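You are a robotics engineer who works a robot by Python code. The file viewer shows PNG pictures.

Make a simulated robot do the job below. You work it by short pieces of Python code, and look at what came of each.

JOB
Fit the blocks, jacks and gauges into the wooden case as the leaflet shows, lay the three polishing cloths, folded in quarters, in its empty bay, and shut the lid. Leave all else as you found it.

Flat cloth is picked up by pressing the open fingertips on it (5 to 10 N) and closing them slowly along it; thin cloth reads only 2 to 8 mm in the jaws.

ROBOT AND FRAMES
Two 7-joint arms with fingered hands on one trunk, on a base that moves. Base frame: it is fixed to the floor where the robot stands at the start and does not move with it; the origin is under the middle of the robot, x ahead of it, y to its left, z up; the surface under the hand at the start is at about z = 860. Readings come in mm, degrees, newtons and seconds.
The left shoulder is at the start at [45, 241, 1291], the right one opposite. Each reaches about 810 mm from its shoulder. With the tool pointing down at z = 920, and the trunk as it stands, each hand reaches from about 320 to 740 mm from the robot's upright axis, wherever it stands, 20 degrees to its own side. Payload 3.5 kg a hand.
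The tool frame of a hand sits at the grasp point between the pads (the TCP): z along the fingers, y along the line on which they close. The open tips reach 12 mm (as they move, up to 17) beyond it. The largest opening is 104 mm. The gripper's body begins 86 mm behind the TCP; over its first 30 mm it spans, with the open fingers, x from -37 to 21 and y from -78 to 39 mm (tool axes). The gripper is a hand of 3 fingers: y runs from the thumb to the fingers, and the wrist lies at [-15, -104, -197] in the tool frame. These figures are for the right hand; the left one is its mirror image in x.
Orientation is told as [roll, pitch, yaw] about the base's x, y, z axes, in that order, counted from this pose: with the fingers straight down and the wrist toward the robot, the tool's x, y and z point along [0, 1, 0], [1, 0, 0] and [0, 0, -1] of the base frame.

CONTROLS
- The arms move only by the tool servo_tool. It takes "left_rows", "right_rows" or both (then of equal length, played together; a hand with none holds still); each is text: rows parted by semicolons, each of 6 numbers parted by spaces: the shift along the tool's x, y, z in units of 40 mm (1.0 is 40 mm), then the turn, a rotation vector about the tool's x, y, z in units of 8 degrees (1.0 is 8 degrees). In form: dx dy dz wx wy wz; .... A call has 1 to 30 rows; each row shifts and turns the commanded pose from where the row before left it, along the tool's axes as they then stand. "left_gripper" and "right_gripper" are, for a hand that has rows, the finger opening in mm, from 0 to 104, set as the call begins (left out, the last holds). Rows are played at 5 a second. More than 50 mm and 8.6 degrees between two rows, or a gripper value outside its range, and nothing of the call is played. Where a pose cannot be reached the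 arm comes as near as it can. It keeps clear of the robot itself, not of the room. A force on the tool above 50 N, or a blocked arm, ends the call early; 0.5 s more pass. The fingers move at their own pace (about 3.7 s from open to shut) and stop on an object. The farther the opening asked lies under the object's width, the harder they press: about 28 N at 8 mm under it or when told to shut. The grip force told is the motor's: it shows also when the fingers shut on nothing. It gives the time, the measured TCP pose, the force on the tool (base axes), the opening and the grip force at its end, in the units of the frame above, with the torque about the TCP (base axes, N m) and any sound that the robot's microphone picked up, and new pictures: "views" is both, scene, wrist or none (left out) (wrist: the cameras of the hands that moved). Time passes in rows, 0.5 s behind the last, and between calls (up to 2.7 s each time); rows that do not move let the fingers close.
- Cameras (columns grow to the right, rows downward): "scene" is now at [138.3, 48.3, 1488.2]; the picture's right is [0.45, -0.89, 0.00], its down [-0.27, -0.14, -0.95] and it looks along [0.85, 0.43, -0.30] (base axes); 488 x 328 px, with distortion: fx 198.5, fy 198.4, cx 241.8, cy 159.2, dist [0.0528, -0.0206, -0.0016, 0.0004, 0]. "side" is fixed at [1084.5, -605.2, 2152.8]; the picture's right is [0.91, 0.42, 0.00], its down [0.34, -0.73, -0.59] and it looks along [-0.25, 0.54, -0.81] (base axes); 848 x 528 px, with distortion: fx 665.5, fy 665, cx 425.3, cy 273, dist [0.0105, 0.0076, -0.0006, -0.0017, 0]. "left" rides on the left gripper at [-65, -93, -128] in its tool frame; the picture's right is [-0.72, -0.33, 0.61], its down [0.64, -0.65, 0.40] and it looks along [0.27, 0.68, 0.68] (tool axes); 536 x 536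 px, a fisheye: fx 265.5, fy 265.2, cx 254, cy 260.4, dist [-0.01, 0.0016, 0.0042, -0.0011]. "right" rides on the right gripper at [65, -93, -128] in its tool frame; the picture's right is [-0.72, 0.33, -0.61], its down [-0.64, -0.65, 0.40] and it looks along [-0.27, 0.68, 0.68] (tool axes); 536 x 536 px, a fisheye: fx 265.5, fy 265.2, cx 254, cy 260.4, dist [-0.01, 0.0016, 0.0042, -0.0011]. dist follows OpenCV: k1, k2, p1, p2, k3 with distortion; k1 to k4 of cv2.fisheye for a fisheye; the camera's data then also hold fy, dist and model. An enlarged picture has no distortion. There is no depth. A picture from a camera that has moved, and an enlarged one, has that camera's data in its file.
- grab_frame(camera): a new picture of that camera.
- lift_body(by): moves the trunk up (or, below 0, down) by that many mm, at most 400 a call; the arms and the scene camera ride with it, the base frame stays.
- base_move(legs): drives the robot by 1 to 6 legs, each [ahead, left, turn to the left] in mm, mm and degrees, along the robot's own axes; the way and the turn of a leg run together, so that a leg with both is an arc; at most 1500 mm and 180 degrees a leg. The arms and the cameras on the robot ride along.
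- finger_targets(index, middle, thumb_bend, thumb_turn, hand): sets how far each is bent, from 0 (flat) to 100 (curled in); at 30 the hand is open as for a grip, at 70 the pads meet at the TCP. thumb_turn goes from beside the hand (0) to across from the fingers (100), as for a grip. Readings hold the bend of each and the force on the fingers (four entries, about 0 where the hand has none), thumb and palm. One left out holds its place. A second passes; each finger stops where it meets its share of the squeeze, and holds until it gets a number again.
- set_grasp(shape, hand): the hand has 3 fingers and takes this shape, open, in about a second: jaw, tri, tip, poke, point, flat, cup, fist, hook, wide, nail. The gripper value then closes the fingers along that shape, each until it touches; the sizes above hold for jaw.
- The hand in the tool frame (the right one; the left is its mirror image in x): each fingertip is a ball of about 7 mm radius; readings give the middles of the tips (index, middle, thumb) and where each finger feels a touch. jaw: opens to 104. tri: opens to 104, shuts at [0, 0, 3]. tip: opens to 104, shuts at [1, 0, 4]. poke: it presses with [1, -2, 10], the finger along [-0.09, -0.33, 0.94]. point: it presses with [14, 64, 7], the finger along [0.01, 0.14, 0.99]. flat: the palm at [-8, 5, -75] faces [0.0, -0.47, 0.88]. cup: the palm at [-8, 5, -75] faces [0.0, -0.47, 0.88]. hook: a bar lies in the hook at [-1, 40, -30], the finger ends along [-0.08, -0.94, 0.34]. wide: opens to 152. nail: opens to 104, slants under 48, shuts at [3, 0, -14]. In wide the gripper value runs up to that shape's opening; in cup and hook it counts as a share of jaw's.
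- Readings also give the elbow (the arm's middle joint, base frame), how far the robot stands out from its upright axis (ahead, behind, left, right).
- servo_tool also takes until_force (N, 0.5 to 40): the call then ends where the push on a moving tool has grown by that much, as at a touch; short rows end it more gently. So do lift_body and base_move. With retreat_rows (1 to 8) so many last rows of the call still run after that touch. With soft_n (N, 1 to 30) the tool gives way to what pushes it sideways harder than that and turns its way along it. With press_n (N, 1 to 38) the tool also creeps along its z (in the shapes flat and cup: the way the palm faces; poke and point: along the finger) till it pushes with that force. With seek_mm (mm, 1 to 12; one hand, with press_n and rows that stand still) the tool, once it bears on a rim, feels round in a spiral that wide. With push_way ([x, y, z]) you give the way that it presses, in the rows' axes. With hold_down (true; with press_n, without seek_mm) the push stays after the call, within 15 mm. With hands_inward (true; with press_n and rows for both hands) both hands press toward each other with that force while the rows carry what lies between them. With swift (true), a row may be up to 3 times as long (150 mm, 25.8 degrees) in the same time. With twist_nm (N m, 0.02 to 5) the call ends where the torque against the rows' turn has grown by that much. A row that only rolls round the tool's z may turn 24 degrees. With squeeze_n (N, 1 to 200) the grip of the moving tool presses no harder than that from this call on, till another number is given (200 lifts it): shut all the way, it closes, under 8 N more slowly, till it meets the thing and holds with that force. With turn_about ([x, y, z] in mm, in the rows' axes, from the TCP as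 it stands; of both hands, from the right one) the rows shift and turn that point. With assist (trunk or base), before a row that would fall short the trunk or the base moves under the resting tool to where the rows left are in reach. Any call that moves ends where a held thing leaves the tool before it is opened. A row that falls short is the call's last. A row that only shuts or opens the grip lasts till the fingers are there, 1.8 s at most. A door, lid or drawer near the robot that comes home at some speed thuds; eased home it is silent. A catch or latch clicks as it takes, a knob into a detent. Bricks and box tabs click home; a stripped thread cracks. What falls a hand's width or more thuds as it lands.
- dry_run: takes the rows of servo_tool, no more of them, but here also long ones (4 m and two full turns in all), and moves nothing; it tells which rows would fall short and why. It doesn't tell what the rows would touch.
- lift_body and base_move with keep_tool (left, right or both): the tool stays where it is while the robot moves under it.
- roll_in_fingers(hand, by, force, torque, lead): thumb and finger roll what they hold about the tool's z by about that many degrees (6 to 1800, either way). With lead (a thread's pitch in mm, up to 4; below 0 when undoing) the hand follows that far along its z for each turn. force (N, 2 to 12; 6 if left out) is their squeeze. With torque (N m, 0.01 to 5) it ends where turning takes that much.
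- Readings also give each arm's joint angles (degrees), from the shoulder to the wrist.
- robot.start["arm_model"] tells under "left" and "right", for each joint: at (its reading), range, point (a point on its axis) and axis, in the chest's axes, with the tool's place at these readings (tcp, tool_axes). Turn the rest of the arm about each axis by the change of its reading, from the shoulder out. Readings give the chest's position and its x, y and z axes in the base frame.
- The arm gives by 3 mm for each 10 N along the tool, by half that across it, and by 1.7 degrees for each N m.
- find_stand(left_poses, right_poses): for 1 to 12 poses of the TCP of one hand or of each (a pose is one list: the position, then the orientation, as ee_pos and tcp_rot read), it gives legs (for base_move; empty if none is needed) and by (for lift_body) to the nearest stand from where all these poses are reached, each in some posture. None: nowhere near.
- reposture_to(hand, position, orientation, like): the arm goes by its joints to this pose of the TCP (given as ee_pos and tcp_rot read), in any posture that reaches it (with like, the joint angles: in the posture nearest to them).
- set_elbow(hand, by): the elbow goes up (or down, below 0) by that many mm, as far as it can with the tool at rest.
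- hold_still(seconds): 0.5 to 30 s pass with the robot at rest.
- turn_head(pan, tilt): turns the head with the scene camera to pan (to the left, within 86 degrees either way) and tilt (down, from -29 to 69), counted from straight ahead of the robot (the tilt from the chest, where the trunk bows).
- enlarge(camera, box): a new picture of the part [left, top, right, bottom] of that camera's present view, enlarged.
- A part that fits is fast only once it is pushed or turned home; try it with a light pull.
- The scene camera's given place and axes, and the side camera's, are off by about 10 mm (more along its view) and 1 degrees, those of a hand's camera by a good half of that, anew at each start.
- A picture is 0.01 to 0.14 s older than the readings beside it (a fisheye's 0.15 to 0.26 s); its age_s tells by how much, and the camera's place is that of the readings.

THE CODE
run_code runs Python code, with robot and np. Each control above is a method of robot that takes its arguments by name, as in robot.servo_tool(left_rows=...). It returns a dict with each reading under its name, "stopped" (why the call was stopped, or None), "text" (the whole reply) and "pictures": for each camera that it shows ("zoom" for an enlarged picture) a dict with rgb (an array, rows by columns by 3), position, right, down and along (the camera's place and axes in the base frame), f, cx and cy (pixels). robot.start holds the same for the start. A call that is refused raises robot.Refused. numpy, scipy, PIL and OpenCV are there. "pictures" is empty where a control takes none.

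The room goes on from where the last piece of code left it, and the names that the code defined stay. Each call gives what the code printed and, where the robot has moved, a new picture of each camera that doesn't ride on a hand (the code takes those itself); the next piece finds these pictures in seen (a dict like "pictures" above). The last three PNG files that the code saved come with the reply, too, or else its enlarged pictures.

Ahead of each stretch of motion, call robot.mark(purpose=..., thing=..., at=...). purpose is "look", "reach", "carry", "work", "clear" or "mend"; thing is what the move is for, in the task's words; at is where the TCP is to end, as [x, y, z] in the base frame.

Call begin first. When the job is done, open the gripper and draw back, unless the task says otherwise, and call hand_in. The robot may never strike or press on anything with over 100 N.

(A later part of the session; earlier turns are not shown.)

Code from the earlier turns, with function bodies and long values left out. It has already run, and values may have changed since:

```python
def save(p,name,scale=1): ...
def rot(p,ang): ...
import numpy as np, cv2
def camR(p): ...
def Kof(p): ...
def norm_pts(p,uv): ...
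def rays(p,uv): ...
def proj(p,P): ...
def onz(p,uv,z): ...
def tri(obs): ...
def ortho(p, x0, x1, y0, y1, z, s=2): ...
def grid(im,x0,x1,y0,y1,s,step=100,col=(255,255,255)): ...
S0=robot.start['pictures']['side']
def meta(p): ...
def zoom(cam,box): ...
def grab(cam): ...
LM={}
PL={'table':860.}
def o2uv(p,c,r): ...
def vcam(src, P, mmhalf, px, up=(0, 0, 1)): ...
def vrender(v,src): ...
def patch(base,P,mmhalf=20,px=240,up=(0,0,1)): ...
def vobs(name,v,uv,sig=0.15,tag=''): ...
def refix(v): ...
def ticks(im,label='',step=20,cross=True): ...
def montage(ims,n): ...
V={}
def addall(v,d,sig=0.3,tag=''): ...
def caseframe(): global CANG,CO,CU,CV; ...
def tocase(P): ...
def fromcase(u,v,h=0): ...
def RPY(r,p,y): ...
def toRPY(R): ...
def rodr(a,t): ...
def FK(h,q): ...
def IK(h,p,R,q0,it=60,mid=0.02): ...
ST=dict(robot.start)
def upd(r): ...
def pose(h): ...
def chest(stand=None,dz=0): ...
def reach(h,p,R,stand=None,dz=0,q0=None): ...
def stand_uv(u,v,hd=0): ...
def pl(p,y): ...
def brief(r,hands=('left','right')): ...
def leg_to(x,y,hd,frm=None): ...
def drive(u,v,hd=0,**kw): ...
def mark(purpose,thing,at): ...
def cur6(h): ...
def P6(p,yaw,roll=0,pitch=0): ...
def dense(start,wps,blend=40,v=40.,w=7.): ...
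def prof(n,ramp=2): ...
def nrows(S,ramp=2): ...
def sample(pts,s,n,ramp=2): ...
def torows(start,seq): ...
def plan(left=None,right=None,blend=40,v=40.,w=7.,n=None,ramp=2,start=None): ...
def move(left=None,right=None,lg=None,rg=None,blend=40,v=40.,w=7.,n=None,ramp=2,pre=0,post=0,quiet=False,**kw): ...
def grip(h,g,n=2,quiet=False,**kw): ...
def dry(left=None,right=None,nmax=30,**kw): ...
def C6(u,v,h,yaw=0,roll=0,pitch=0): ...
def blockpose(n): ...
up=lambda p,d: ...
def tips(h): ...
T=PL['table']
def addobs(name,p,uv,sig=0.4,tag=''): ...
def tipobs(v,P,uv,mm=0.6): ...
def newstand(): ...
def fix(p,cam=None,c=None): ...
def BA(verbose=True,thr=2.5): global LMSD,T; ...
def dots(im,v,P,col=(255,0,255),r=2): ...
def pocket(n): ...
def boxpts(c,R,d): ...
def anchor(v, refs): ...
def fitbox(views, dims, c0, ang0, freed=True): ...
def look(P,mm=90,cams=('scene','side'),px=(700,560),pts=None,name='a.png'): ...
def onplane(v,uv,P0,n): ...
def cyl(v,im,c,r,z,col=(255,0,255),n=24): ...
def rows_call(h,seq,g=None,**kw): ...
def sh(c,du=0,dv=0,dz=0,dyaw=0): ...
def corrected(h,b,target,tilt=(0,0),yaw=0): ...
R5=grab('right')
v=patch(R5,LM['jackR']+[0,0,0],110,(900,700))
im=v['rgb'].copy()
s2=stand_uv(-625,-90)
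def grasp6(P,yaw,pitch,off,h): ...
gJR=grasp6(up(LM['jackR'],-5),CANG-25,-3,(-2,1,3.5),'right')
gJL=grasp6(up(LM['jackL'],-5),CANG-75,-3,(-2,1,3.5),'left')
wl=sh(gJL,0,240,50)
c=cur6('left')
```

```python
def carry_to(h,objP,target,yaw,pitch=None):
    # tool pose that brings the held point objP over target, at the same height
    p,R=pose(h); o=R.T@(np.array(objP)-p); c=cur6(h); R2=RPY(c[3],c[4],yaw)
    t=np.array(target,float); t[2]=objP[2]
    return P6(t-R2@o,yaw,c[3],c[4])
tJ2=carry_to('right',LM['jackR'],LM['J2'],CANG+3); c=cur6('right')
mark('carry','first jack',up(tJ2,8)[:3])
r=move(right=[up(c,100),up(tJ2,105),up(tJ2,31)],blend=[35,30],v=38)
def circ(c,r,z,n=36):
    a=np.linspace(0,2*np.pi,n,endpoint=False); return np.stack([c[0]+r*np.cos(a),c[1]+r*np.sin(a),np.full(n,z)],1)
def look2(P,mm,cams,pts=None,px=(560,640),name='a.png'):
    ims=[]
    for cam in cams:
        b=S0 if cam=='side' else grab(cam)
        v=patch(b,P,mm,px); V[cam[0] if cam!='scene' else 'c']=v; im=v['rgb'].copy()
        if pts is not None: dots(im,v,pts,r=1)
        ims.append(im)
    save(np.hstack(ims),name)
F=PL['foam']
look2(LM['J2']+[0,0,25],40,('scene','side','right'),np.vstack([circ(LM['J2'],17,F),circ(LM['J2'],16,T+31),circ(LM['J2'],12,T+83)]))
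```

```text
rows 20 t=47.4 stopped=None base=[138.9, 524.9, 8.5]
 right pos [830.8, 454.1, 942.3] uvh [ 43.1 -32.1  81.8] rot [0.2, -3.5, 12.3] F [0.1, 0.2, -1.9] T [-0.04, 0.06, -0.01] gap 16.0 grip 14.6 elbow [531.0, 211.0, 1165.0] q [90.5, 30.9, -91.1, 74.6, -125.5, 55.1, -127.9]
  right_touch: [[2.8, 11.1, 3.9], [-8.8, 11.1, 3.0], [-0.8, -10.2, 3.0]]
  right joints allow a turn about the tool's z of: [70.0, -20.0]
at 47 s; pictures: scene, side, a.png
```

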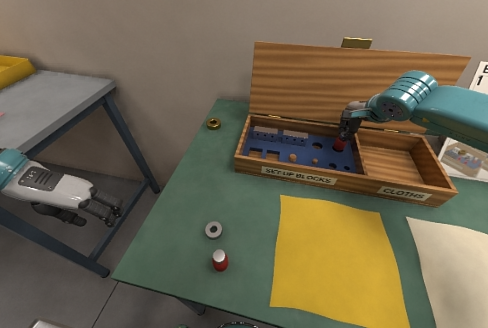

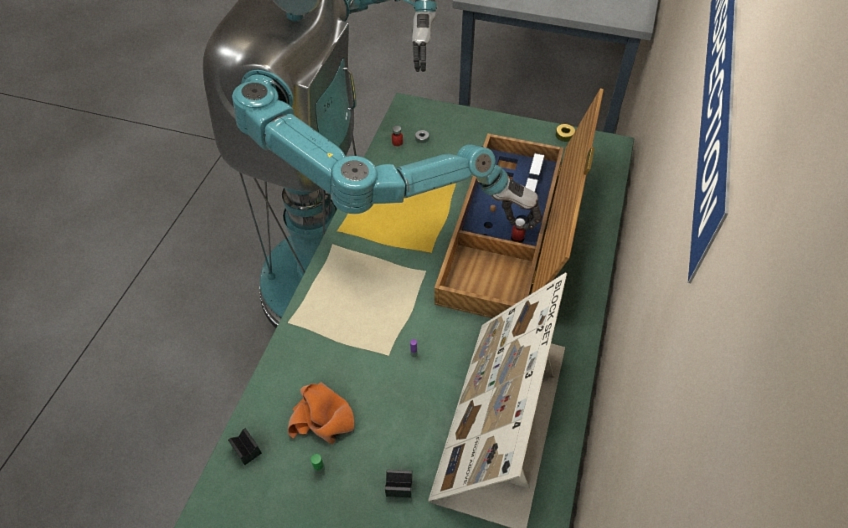

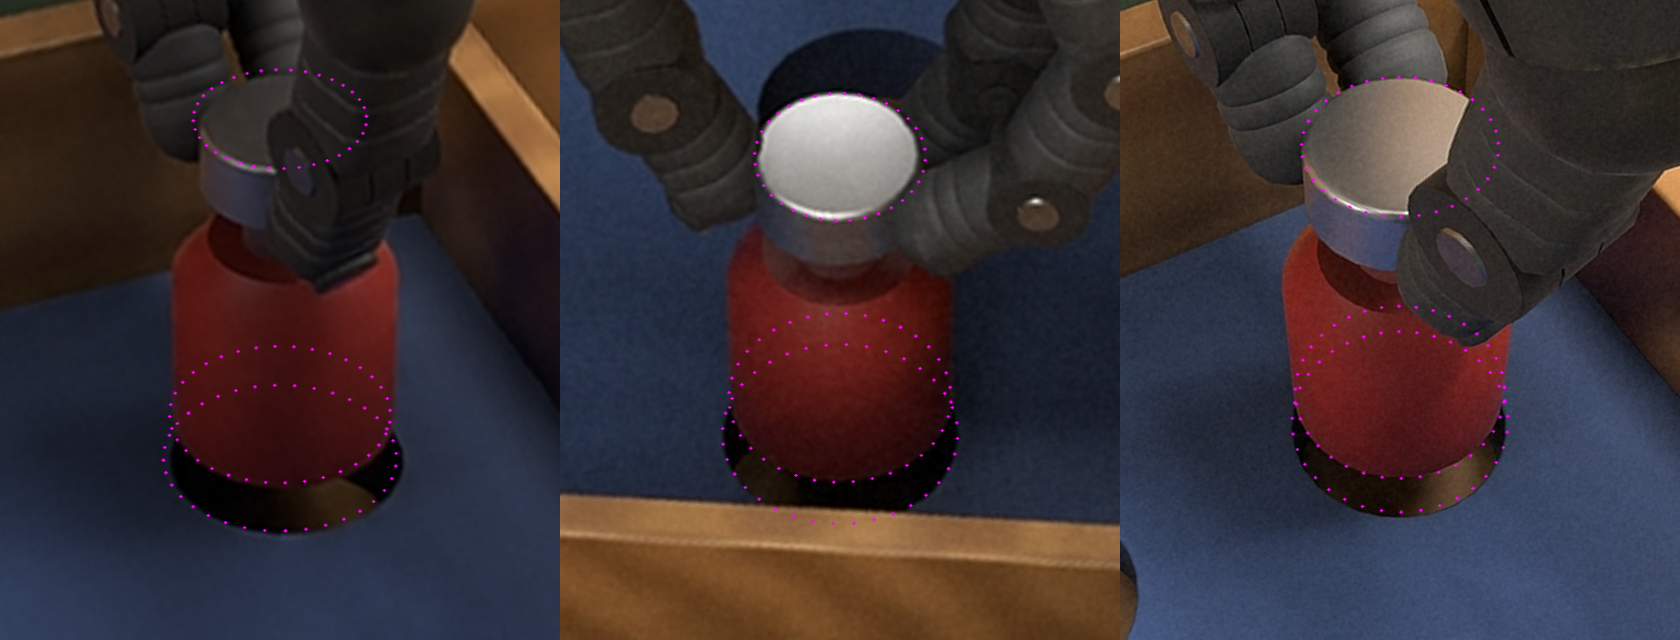

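```python
c=cur6('right')
r=move(right=[sh(c,0,-0.3,-5),sh(c,0,-0.3,-25.5)],blend=2,v=5,ramp=1,until_force=6)
look2(LM['J2']+[0,0,15],45,('scene','side'),np.vstack([circ(LM['J2'],17,F),circ(LM['J2'],12,T+60)]),px=(500,500))
```

```text
rows 7 t=49.1 stopped=None base=[138.9, 524.9, 8.5]
 right pos [830.8, 453.3, 919.3] uvh [ 42.9 -32.9  58.8] rot [0.2, -3.6, 12.3] F [0.5, 0.6, 2.9] T [-0.13, 0.04, -0.07] gap 16.5 grip 15.7 elbow [530.0, 213.0, 1153.0] q [88.2, 30.4, -91.8, 73.3, -127.6, 52.7, -126.9]
  right_touch: [[4.2, 11.1, 4.2], [-9.3, 10.6, 3.1], [-0.7, -9.2, 3.1]]
  right joints allow a turn about the tool's z of: [70.0, -20.0]
at 49 s; pictures: scene, side, a.png
```

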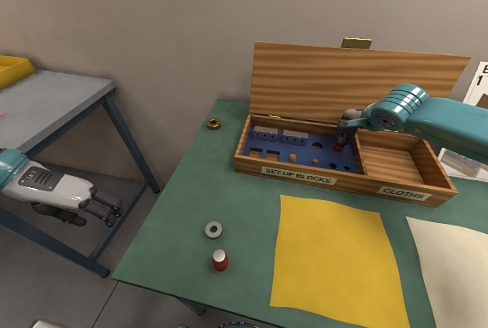

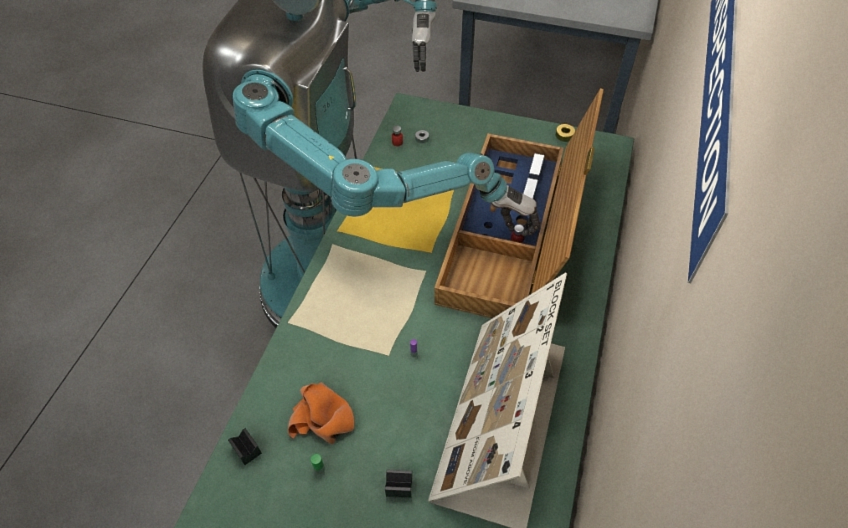

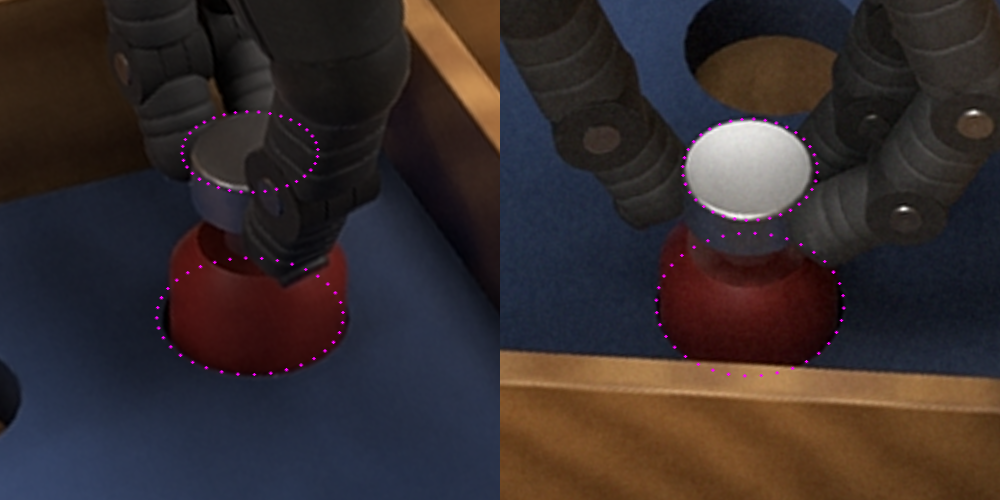

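```python
s3=refix(V['s3'])
Va=onz(s3,[(83,508),(175,472),(220,571),(127,611)],T+38); Vb=onz(s3,[(827,832),(952,866),(926,958),(799,924)],T+38)
print(Va,Vb,tocase(Va.mean(0)),tocase(Vb.mean(0)))
look2(Va.mean(0)-[0,0,15],45,('side',),px=(700,700),name='a.png'); va=V['s']
look2(Vb.mean(0)-[0,0,15],45,('side',),px=(700,700),name='b.png'); vb=V['s']
```

```text
[[ 494.7 -295.5  898.5]
 [ 512.2 -260.8  898.5]
 [ 555.7 -281.6  898.5]
 [ 539.1 -317.2  898.5]] [[ 809.5 -217.1  898.5]
 [ 854.8 -198.1  898.5]
 [ 869.4 -233.1  898.5]
 [ 824.1 -252.5  898.5]] [-373.7 -718.6   38. ] [ -53.7 -704.5   38. ]
at 49 s; pictures: a.png, b.png
```

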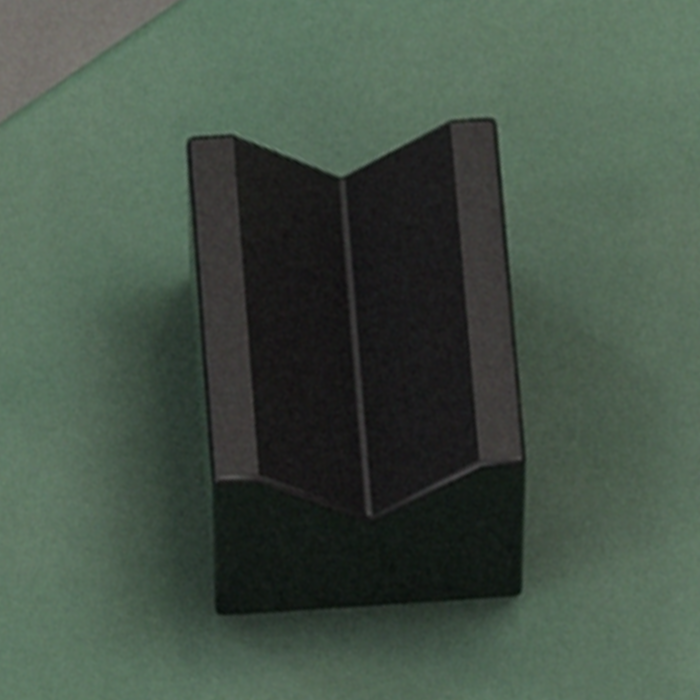

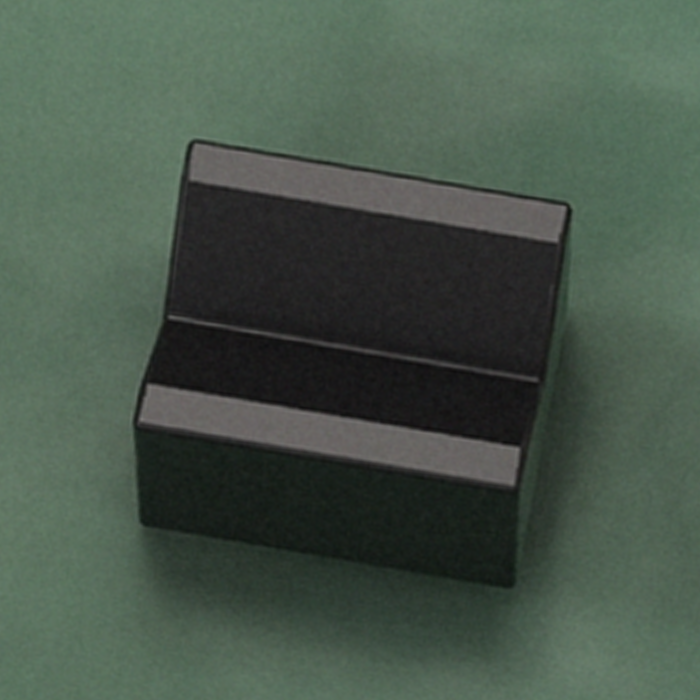

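```python
def release(h,g,thing,du=-1.5,dz=40):
    c=cur6(h); mark('clear',thing,sh(c,du,0,dz)[:3])
    return rows_call(h,[sh(c,du/2,0,0.3),sh(c,du,0,1),sh(c,du,0,6),sh(c,du,0,dz/2),sh(c,du,0,dz)],g)
release('right',31,'first jack')
c=cur6('right')
mark('clear','first jack',C6(-110,-70,160)[:3])
r=move(right=[sh(c,-30,0,45),C6(-110,-70,160,10)],rg=70)
mark('reach','second jack',gJL[:3])
r=drive(-625,-90); newstand()
L5=grab('left'); v=patch(L5,LM['jackL']+[0,0,0],130,(1000,800)); V['l']=v; im=v['rgb'].copy()
for rr,h in ((12,52),(12,42),(16,0)): cyl(v,im,LM['jackL'],rr,T+h)
dots(im,v,[LM['silver'],LM['yNL'],LM['yFL']]); dots(im,v,tips('left'),(0,255,0)); save(im,'a.png')
look2(fromcase(-60,50,20),260,('scene',),[LM[n] for n in 'kNL kFL kNR kFR kbNL yFL yFR cFL V1FL V1FR V2FL V2FR J1 G P peg1 peg2 gold'.split()],px=(1400,700),name='b.png')
```

```text
t=51.8 stopped=None base=[138.9, 524.9, 8.5]
 right pos [828.8, 453.2, 957.6] uvh [ 40.9 -32.6  97.1] rot [0.1, -3.5, 12.3] F [-0.2, 0.8, 0.7] T [-0.14, 0.04, -0.07] gap 30.8 grip 0.1 elbow [530.0, 207.0, 1172.0] q [91.9, 31.6, -90.5, 76.0, -124.5, 56.7, -128.3]
  right joints allow a turn about the tool's z of: [80.0, -20.0]
rows 7 t=53.5 stopped=None base=[138.9, 524.9, 8.5]
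 right pos [685.5, 393.7, 1021.0] uvh [-109.8  -69.2  160.5] rot [0.0, 0.2, 18.7] F [0.5, 0.7, 0.5] T [-0.11, 0.11, -0.02] gap 71.0 grip 0.1 elbow [468.0, 95.0, 1203.0] q [98.5, 56.1, -87.2, 116.8, -117.6, 70.4, -124.6]
  right joints allow a turn about the tool's z of: [320.0, -30.0]
t=55.6 stopped=None base=[180.2, 290.9, 9.3]
 left pos [394.7, 663.0, 964.3] uvh [-355.4  241.9  103.8] rot [-0.3, -2.8, -65.4] F [0.3, 0.3, 0.3] T [-0.01, 0.03, -0.02] gap 40.2 grip 0.1 elbow [109.0, 775.0, 1037.0] q [-20.2, 51.7, 41.8, 133.4, 102.5, -93.8, -49.5]
 right pos [729.0, 163.1, 1020.6] uvh [-102.6 -303.8  160.1] rot [0.0, 0.2, 19.0] F [-0.6, 0.3, 0.4] T [-0.07, -0.04, -0.05] gap 71.0 grip 0.1 elbow [514.0, -136.0, 1203.0] q [98.5, 56.1, -87.2, 116.7, -117.5, 70.4, -124.6]
 stand uv [-625.   -92.4] 0.3831138584410585
at 56 s; pictures: scene, side, a.png, b.png
```

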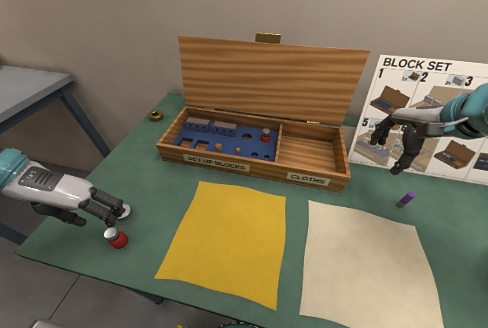

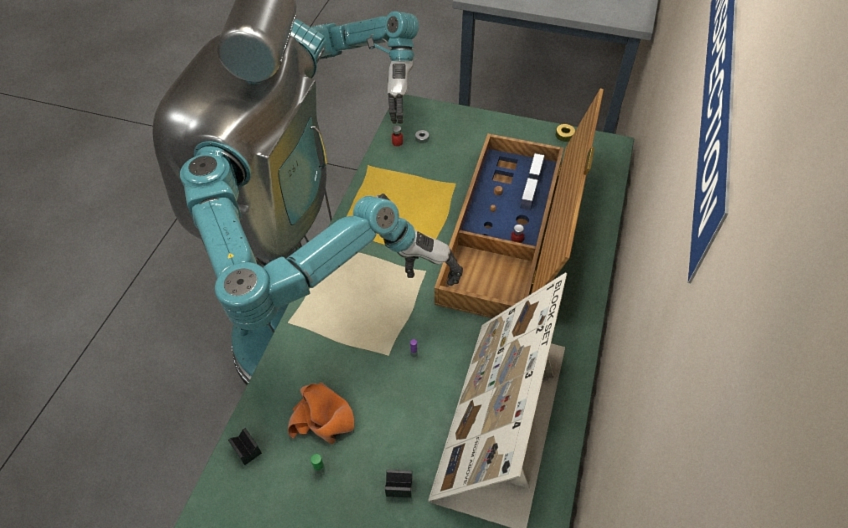

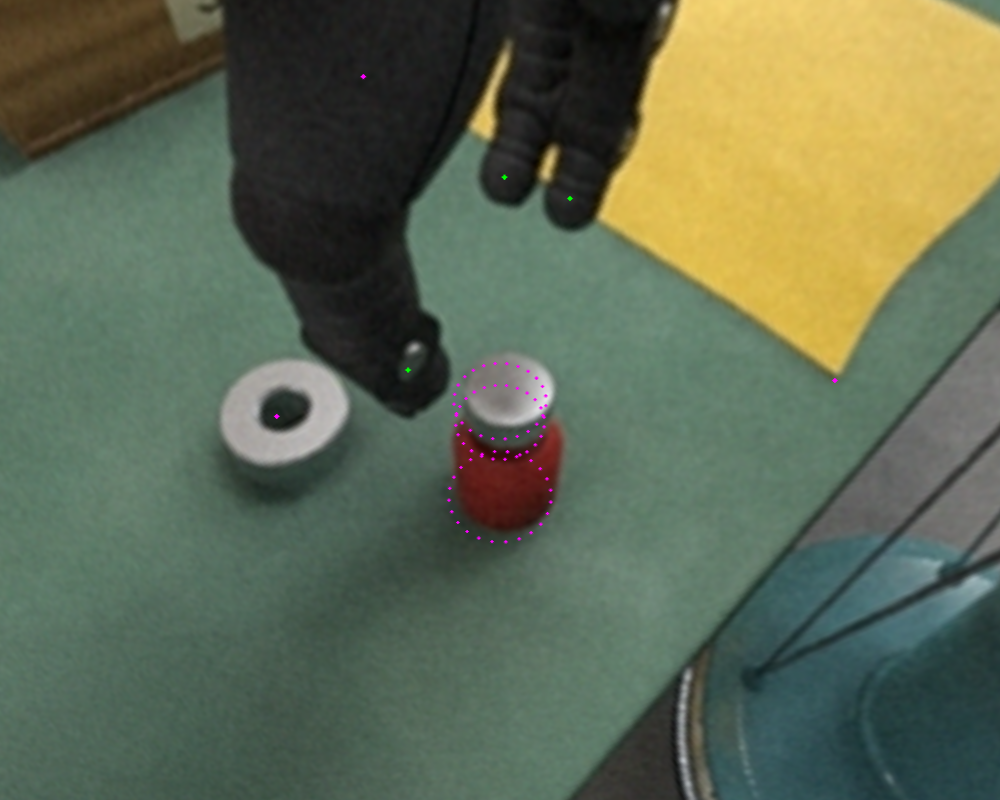

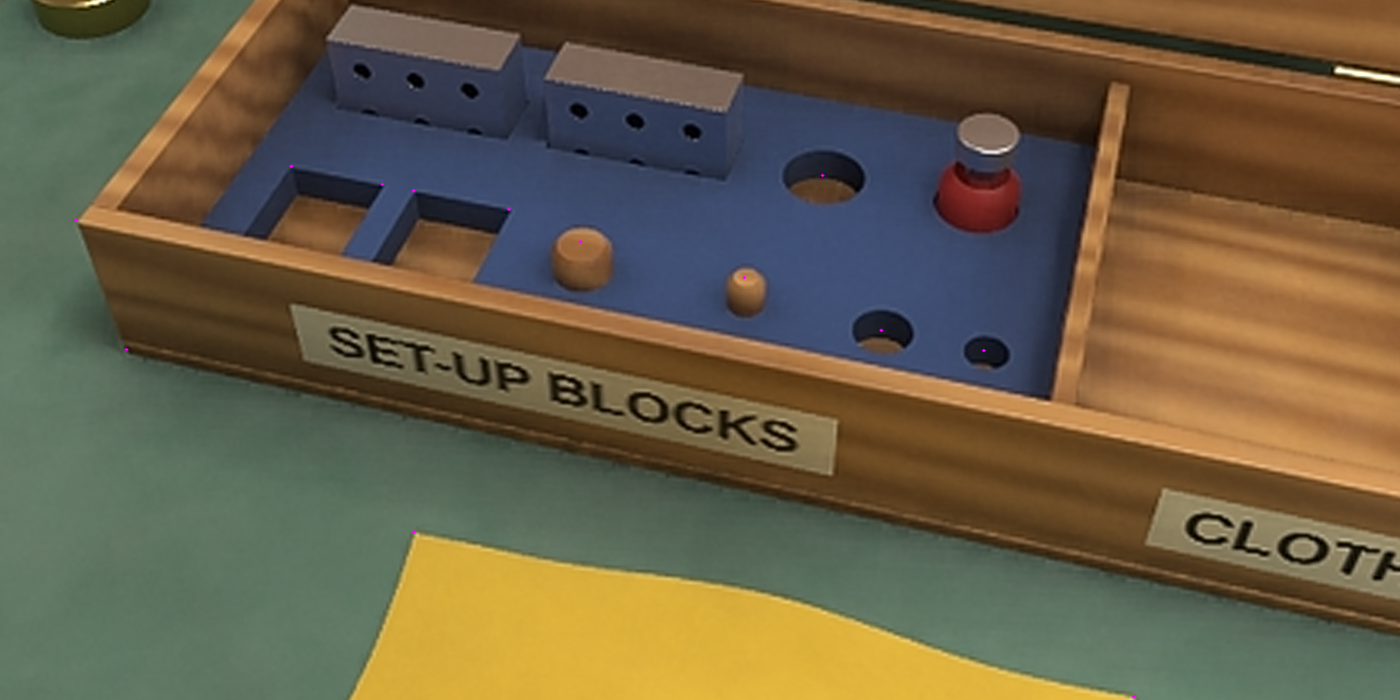

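```python
addall(V['l'],dict(jackL=(509,390),silver=(285,408),yNL=(838,376),kbNL=(30,160)),0.4,'l5')
addall(V['c'],dict(kNL=(78,221),kbNL=(128,352),V1FL=(293,168),V1FR=(384,186),V2FL=(416,192),V2FR=(511,210),J1=(824,177),G=(883,331),P=(986,352),peg1=(582,243),peg2=(746,278),yFL=(414,534),a1TL=(289,304),a1TR=(838,419),a1BR=(833,475)),0.25,'c5')
DSIG=(1.0,0.05)
BA(); print(LM['jackL'])
gJL=grasp6(up(LM['jackL'],-5),CANG-75,-3,(-2,1,3.5),'left'); print(gJL)
dry(left=[gJL,up(gJL,100),C6(45,28,160,-8,0,-3),C6(45,28,58,-8,0,-3)])
```

```text
side [-2.19, -5.58, -5.2, 0.4, -0.31, 0.04] +- [2.61, 1.8, 1.74, 0.06, 0.09, 0.06]
scene [-6.37, 8.15, 9.16, 0.57, 0.2, -0.47] +- [0.6, 0.52, 0.5, 0.05, 0.05, 0.03]
left [1.25, 7.14, 3.09, -0.32, 0.09, -0.73] +- [0.45, 0.41, 0.42, 0.06, 0.03, 0.03]
right [1.02, 3.62, 9.48, 0.24, -0.07, -0.21] +- [0.37, 0.34, 0.48, 0.04, 0.04, 0.03]
drift [[-0.64, -0.76, -0.03], [-0.11, -1.86, 0.03]] [0.28, 0.46, 0.04]
{'table': 860.9, 'foam': 883.7, 'rim': 929.4} rms 0.81 n 366 cost 124.6 case [782.9 477.4 860.9] 8.95
bad: [('kNL', 'right', 'r2', 2.6), ('gold', 'right', 'r2', 2.7), ('silver', 'left', 'l5', 3.1)]
[394.5 656.7 913.8]
[392.2 657.  912.2   0.   -3.  -66.1]
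left waypoints at rows [2, 7, 25, 31]
every row is in reach
left fingertips at the last pose, as now bent (base frame): [[851.0, 507.0, 915.0], [851.0, 524.0, 915.0], [794.0, 513.0, 913.0]]
at 56 s; pictures: scene, side
```

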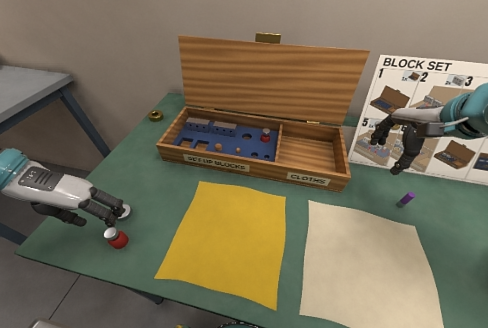

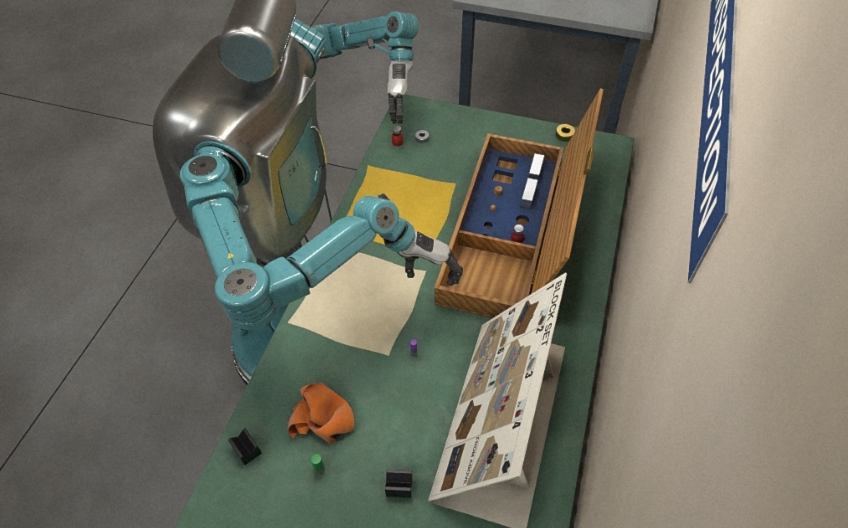

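```python
gJL[2]=T+50.5
r=move(left=[up(gJL,25),gJL],v=25,blend=15)
r=grip('left',12,n=5,squeeze_n=18)
assert 12<r['left_finger_gap']<24
tJ1=carry_to('left',LM['jackL'],LM['J1'],CANG-8); c=cur6('left')
mark('carry','second jack',up(tJ1,8)[:3])
r=move(left=[up(c,95),up(tJ1,110),up(tJ1,31)],blend=[45,30],v=38)
F=PL['foam']
look2(LM['J1']+[0,0,25],40,('scene','side','left'),np.vstack([circ(LM['J1'],17,F),circ(LM['J1'],16,T+31),circ(LM['J1'],12,T+83)]))
```

```text
rows 5 t=57.4 stopped=None base=[180.3, 290.4, 9.3]
 left pos [392.5, 657.6, 910.3] uvh [-357.6  238.7   49.4] rot [0.0, -2.9, -66.0] F [-0.6, 0.8, 0.0] T [-0.1, -0.08, 0.04] gap 40.2 grip 0.0 elbow [93.0, 753.0, 1019.0] q [-23.4, 46.5, 35.4, 131.7, 94.3, -90.1, -57.3]
  left joints allow a turn about the tool's z of: [170.0, -30.0]
t=59.5 stopped=None base=[180.3, 290.4, 9.3]
 left pos [392.4, 657.5, 910.4] uvh [-357.7  238.6   49.5] rot [0.1, -2.9, -66.0] F [-0.4, -0.1, -0.1] T [-0.02, 0.0, 0.0] gap 15.0 grip 12.6 elbow [93.0, 753.0, 1019.0] q [-23.4, 46.5, 35.4, 131.7, 94.3, -90.1, -57.2]
  left_mean force: [-0.47, 0.38, -0.1]
  left_touch: [[-2.8, 10.3, 3.9], [8.5, 11.1, 4.0], [1.0, -11.1, 3.1]]
  right_mean force: [-0.42, 0.52, -0.17]
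  left joints allow a turn about the tool's z of: [170.0, -30.0]
  tips [[-6.5, 13.6, 3.8], [11.4, 15.0, 4.3], [-0.3, -16.4, 2.7]] ff [8.0, 4.2, 0.0, 0.0, 11.5, 0.1]
rows 19 t=64.0 stopped=None base=[180.3, 290.4, 9.3]
 left pos [820.9, 510.0, 941.3] uvh [42.6 26.3 80.4] rot [-0.1, -2.6, 0.9] F [-0.1, 0.5, -2.3] T [-0.07, 0.0, -0.01] gap 16.0 grip 14.1 elbow [462.0, 640.0, 1066.0] q [67.2, 15.3, -48.1, 72.2, 30.2, -73.3, 30.8]
  left_touch: [[-4.1, 9.3, 4.4], [8.4, 11.1, 1.9], [1.3, -10.4, 3.5]]
  left joints allow a turn about the tool's z of: [60.0, -70.0]
at 64 s; pictures: scene, side, a.png
```

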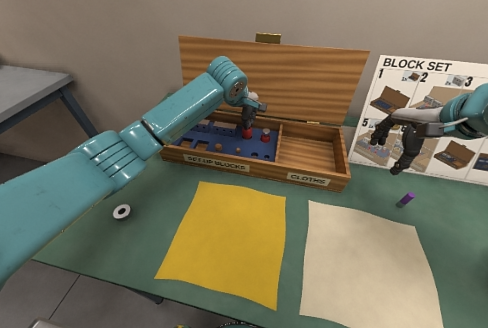

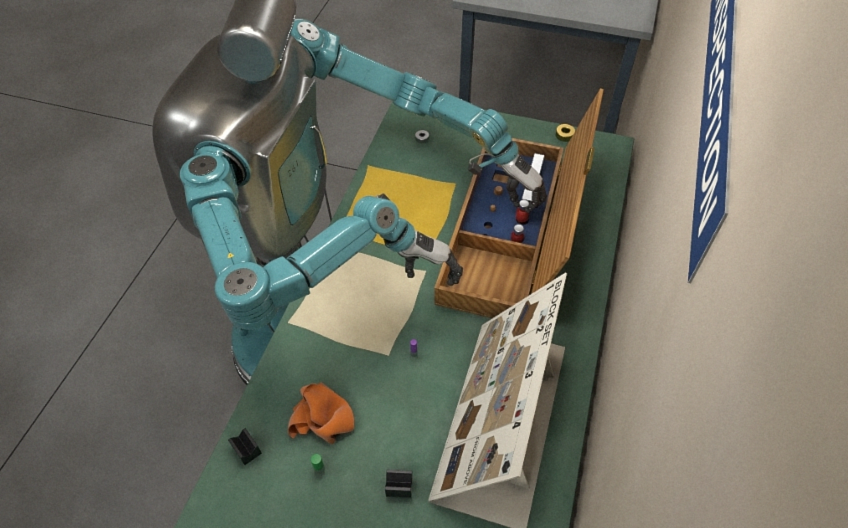

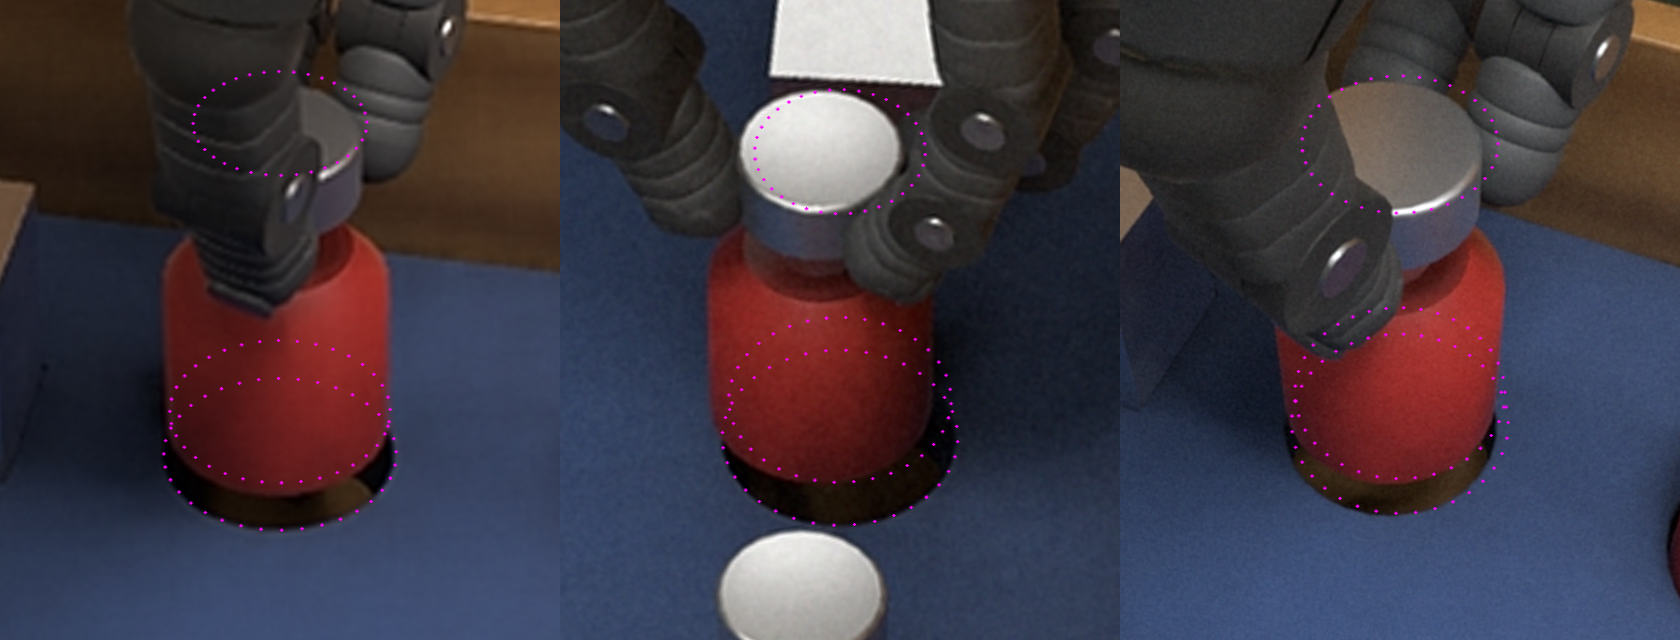

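```python
def lateral(offs,pxmm=7.):
    # offs: view key -> pixels by which the thing stands right of its place; gives the shift that mends it
    A=np.array([V[k]['right'][:2] for k in offs]); b=-np.array(list(offs.values()))/pxmm
    d=np.linalg.lstsq(A,b,rcond=None)[0]; d=np.array([d[0],d[1],0]); print('shift u,v',np.round([d@CU,d@CV],2).tolist(),'res',np.round(A@d[:2]-b,2).tolist()); return d
d=lateral({'s':-17,'c':-2.5,'l':-2})
t1=cur6('left'); t1[:3]+=d
r=move(left=[up(t1,-3),up(t1,-25.5)],blend=2,v=5,ramp=1,until_force=6)
look2(LM['J1']+[0,0,15],45,('scene','side'),np.vstack([circ(LM['J1'],17,F),circ(LM['J1'],12,T+60)]),px=(400,400))
```

```text
shift u,v [2.34, 0.36] res [-0.07, -0.29, 0.3]
rows 7 t=65.7 stopped=None base=[180.3, 290.4, 9.3]
 left pos [824.2, 510.7, 918.2] uvh [46.  26.5 57.3] rot [-0.1, -2.7, 0.9] F [-0.5, 0.1, 2.7] T [-0.03, 0.11, -0.02] gap 16.0 grip 13.7 elbow [459.0, 636.0, 1058.0] q [65.6, 14.6, -48.6, 69.4, 29.1, -69.7, 30.3]
  left_touch: [[-3.8, 8.5, 3.6], [9.1, 10.9, 3.0], [0.8, -11.4, 2.4]]
  left joints allow a turn about the tool's z of: [60.0, -70.0]
at 66 s; pictures: scene, side, a.png
```

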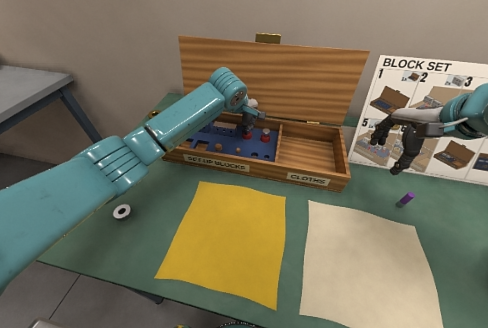

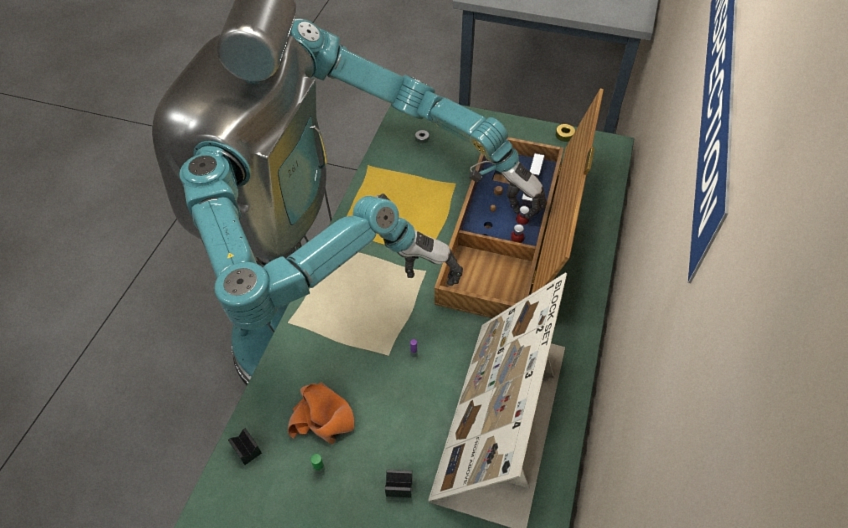

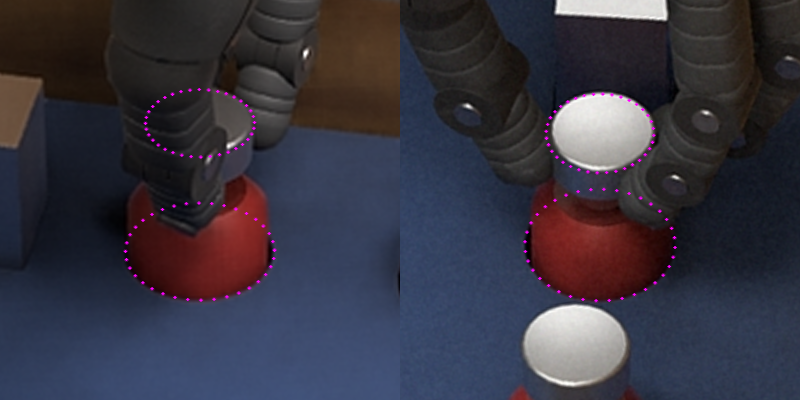

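```python
release('left',31,'second jack')
def rel(p6,stand):
    # the pose that, held while driving to stand, becomes p6
    x,y,hd=ST['robot x, y, heading']; Rz=rodr([0,0,1],np.radians(hd-stand[2]))
    q=np.array(p6,float); q[:3]=Rz@(q[:3]-[stand[0],stand[1],0])+[x,y,0]; q[5]+=hd-stand[2]; return q
s3=refix(V['s3'])
Va=onz(va:=refix(va),[(187,137),(497,118),(524,462),(214,479)],T+40); Vb=onz(vb:=refix(vb),[(190,140),(571,203),(518,488),(135,425)],T+40)
print(np.linalg.norm(np.roll(Va,1,0)-Va,axis=1),np.linalg.norm(np.roll(Vb,1,0)-Vb,axis=1))
d=Va[2]-Va[1]+Va[3]-Va[0]; aVa=np.degrees(np.arctan2(d[1],d[0])); d=Vb[1]-Vb[0]+Vb[2]-Vb[3]; aVb=np.degrees(np.arctan2(d[1],d[0]))
cVa=Va.mean(0);cVb=Vb.mean(0);print(cVa,aVa,cVb,aVb)
gVa=grasp6(up(cVa,-18),aVa,0,(-1.2,0,3.5),'left'); gVb=grasp6(up(cVb,-18),aVb,0,(-1.2,0,3.5),'right')
s3_=stand_uv(-705,-735); c=cur6('left')
dry(left=[sh(c,-30,0,50),rel(up(gVa,100),s3_),rel(gVa,s3_),rel(up(gVa,100),s3_)],right=[sh(cur6('right'),0,0,1),sh(cur6('right'),0,0,2),rel(up(gVb,100),s3_),rel(gVb,s3_)],nmax=29)
```

```text
t=68.0 stopped=None base=[180.3, 290.4, 9.3]
 left pos [822.0, 511.0, 955.3] uvh [43.9 27.1 94.4] rot [-0.1, -2.7, 0.9] F [-0.4, -0.1, -0.4] T [0.0, -0.1, 0.01] gap 31.0 grip 0.0 elbow [465.0, 643.0, 1074.0] q [69.1, 15.8, -48.6, 72.6, 31.7, -74.7, 31.1]
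  left joints allow a turn about the tool's z of: [60.0, -70.0]
[48.8 39.8 49.2 39.2] [39.1 49.4 39.  49.1]
[ 526.9 -289.6  900.9] -25.71423850566822 [ 840.5 -226.9  900.9] 22.48027035513692
left waypoints at rows [3, 18, 23, 30]
right waypoints at rows [1, 2, 21, 30]
left hand would fall short: row 18, 19, 20, 21, 22, 23 (row 18: the arm would meet the robot's body; short by 4.0 mm and 0.0 degrees; the last pose is in reach with the trunk moved by 50.0 mm; with assist the robot looks for a place from which the rows are in reach)
left fingertips at the last pose, as now bent (base frame): [[523.0, 345.0, 982.0], [531.0, 360.0, 983.0], [484.0, 370.0, 983.0]]
right fingertips at the last pose, as now bent (base frame): [[855.0, 449.0, 881.0], [861.0, 433.0, 881.0], [779.0, 410.0, 882.0]]
at 68 s; pictures: scene, side
```

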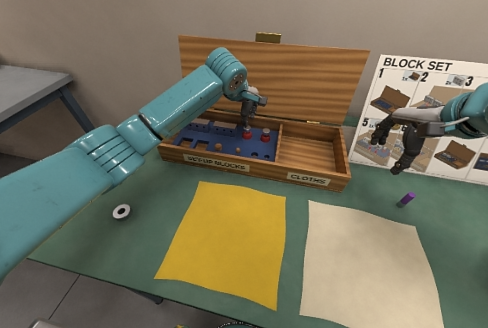

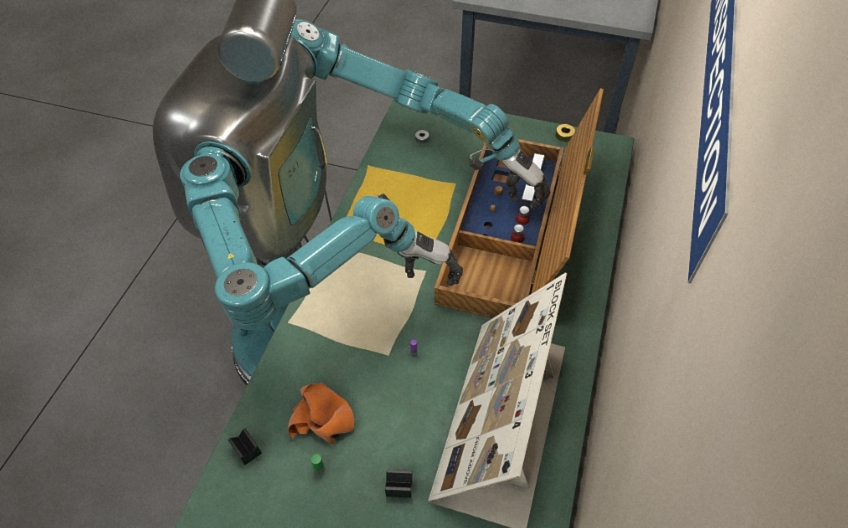

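```python
s3_=stand_uv(-728,-705); c=cur6('left')
r=dry(left=[sh(c,-30,0,50),rel(up(gVa,110),s3_),rel(gVa,s3_),rel(up(gVa,110),s3_)],right=[sh(cur6('right'),0,0,1),sh(cur6('right'),0,0,2),rel(up(gVb,100),s3_),rel(gVb,s3_)],nmax=29)
assert 'every row' in r['text']
mark('reach','V-blocks',gVa[:3])
r=move(left=[sh(c,-30,0,50),rel(up(gVa,110),s3_)],lg=68,blend=50)
r=drive(-728,-705); newstand()
def vbox(c,a): return boxpts(up(c,-20),RPY(0,0,a),np.array([39.3,49.2,40]))
look2(up(cVa,-20),90,('scene','left'),vbox(cVa,aVa),px=(700,600))
Vca,Vla=V['c'],V['l']
look2(up(cVb,-20),70,('scene','right'),vbox(cVb,aVb),px=(700,600),name='b.png')
```

```text
left waypoints at rows [3, 17, 23, 30]
right waypoints at rows [1, 2, 21, 30]
every row is in reach
left fingertips at the last pose, as now bent (base frame): [[551.0, 319.0, 992.0], [558.0, 334.0, 993.0], [512.0, 344.0, 993.0]]
right fingertips at the last pose, as now bent (base frame): [[882.0, 423.0, 882.0], [889.0, 407.0, 882.0], [806.0, 385.0, 883.0]]
rows 12 t=70.8 stopped=None base=[180.3, 290.4, 9.3]
 left pos [532.9, 333.8, 996.1] uvh [-269.3 -103.   135.2] rot [0.1, 0.0, -25.4] F [-0.1, 0.1, -0.3] T [-0.03, -0.05, 0.0] gap 66.2 grip 0.0 elbow [461.0, 639.0, 1063.0] q [68.3, 16.1, -66.8, 134.5, 41.2, -104.6, 60.6]
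  left joints allow a turn about the tool's z of: [240.0, -120.0]
t=74.6 stopped=None base=[174.4, -324.6, 8.7]
 left pos [525.1, -284.2, 996.2] uvh [-373.1 -712.2  135.3] rot [0.1, 0.0, -25.6] F [0.7, 1.3, 0.0] T [-0.17, 0.09, -0.11] gap 66.2 grip 0.2 elbow [454.0, 22.0, 1063.0] q [68.3, 16.1, -66.7, 134.5, 41.2, -104.6, 60.6]
 right pos [720.4, -455.6, 1020.6] uvh [-206.9 -911.9  159.7] rot [0.0, 0.3, 18.8] F [-0.2, 0.7, -0.4] T [-0.08, -0.05, -0.05] gap 71.0 grip 0.2 elbow [504.0, -754.0, 1203.0] q [98.5, 56.1, -87.2, 116.7, -117.5, 70.4, -124.6]
 stand uv [-725.8 -697.6] -0.24929533241842172
at 75 s; pictures: scene, side, a.png, b.png
```

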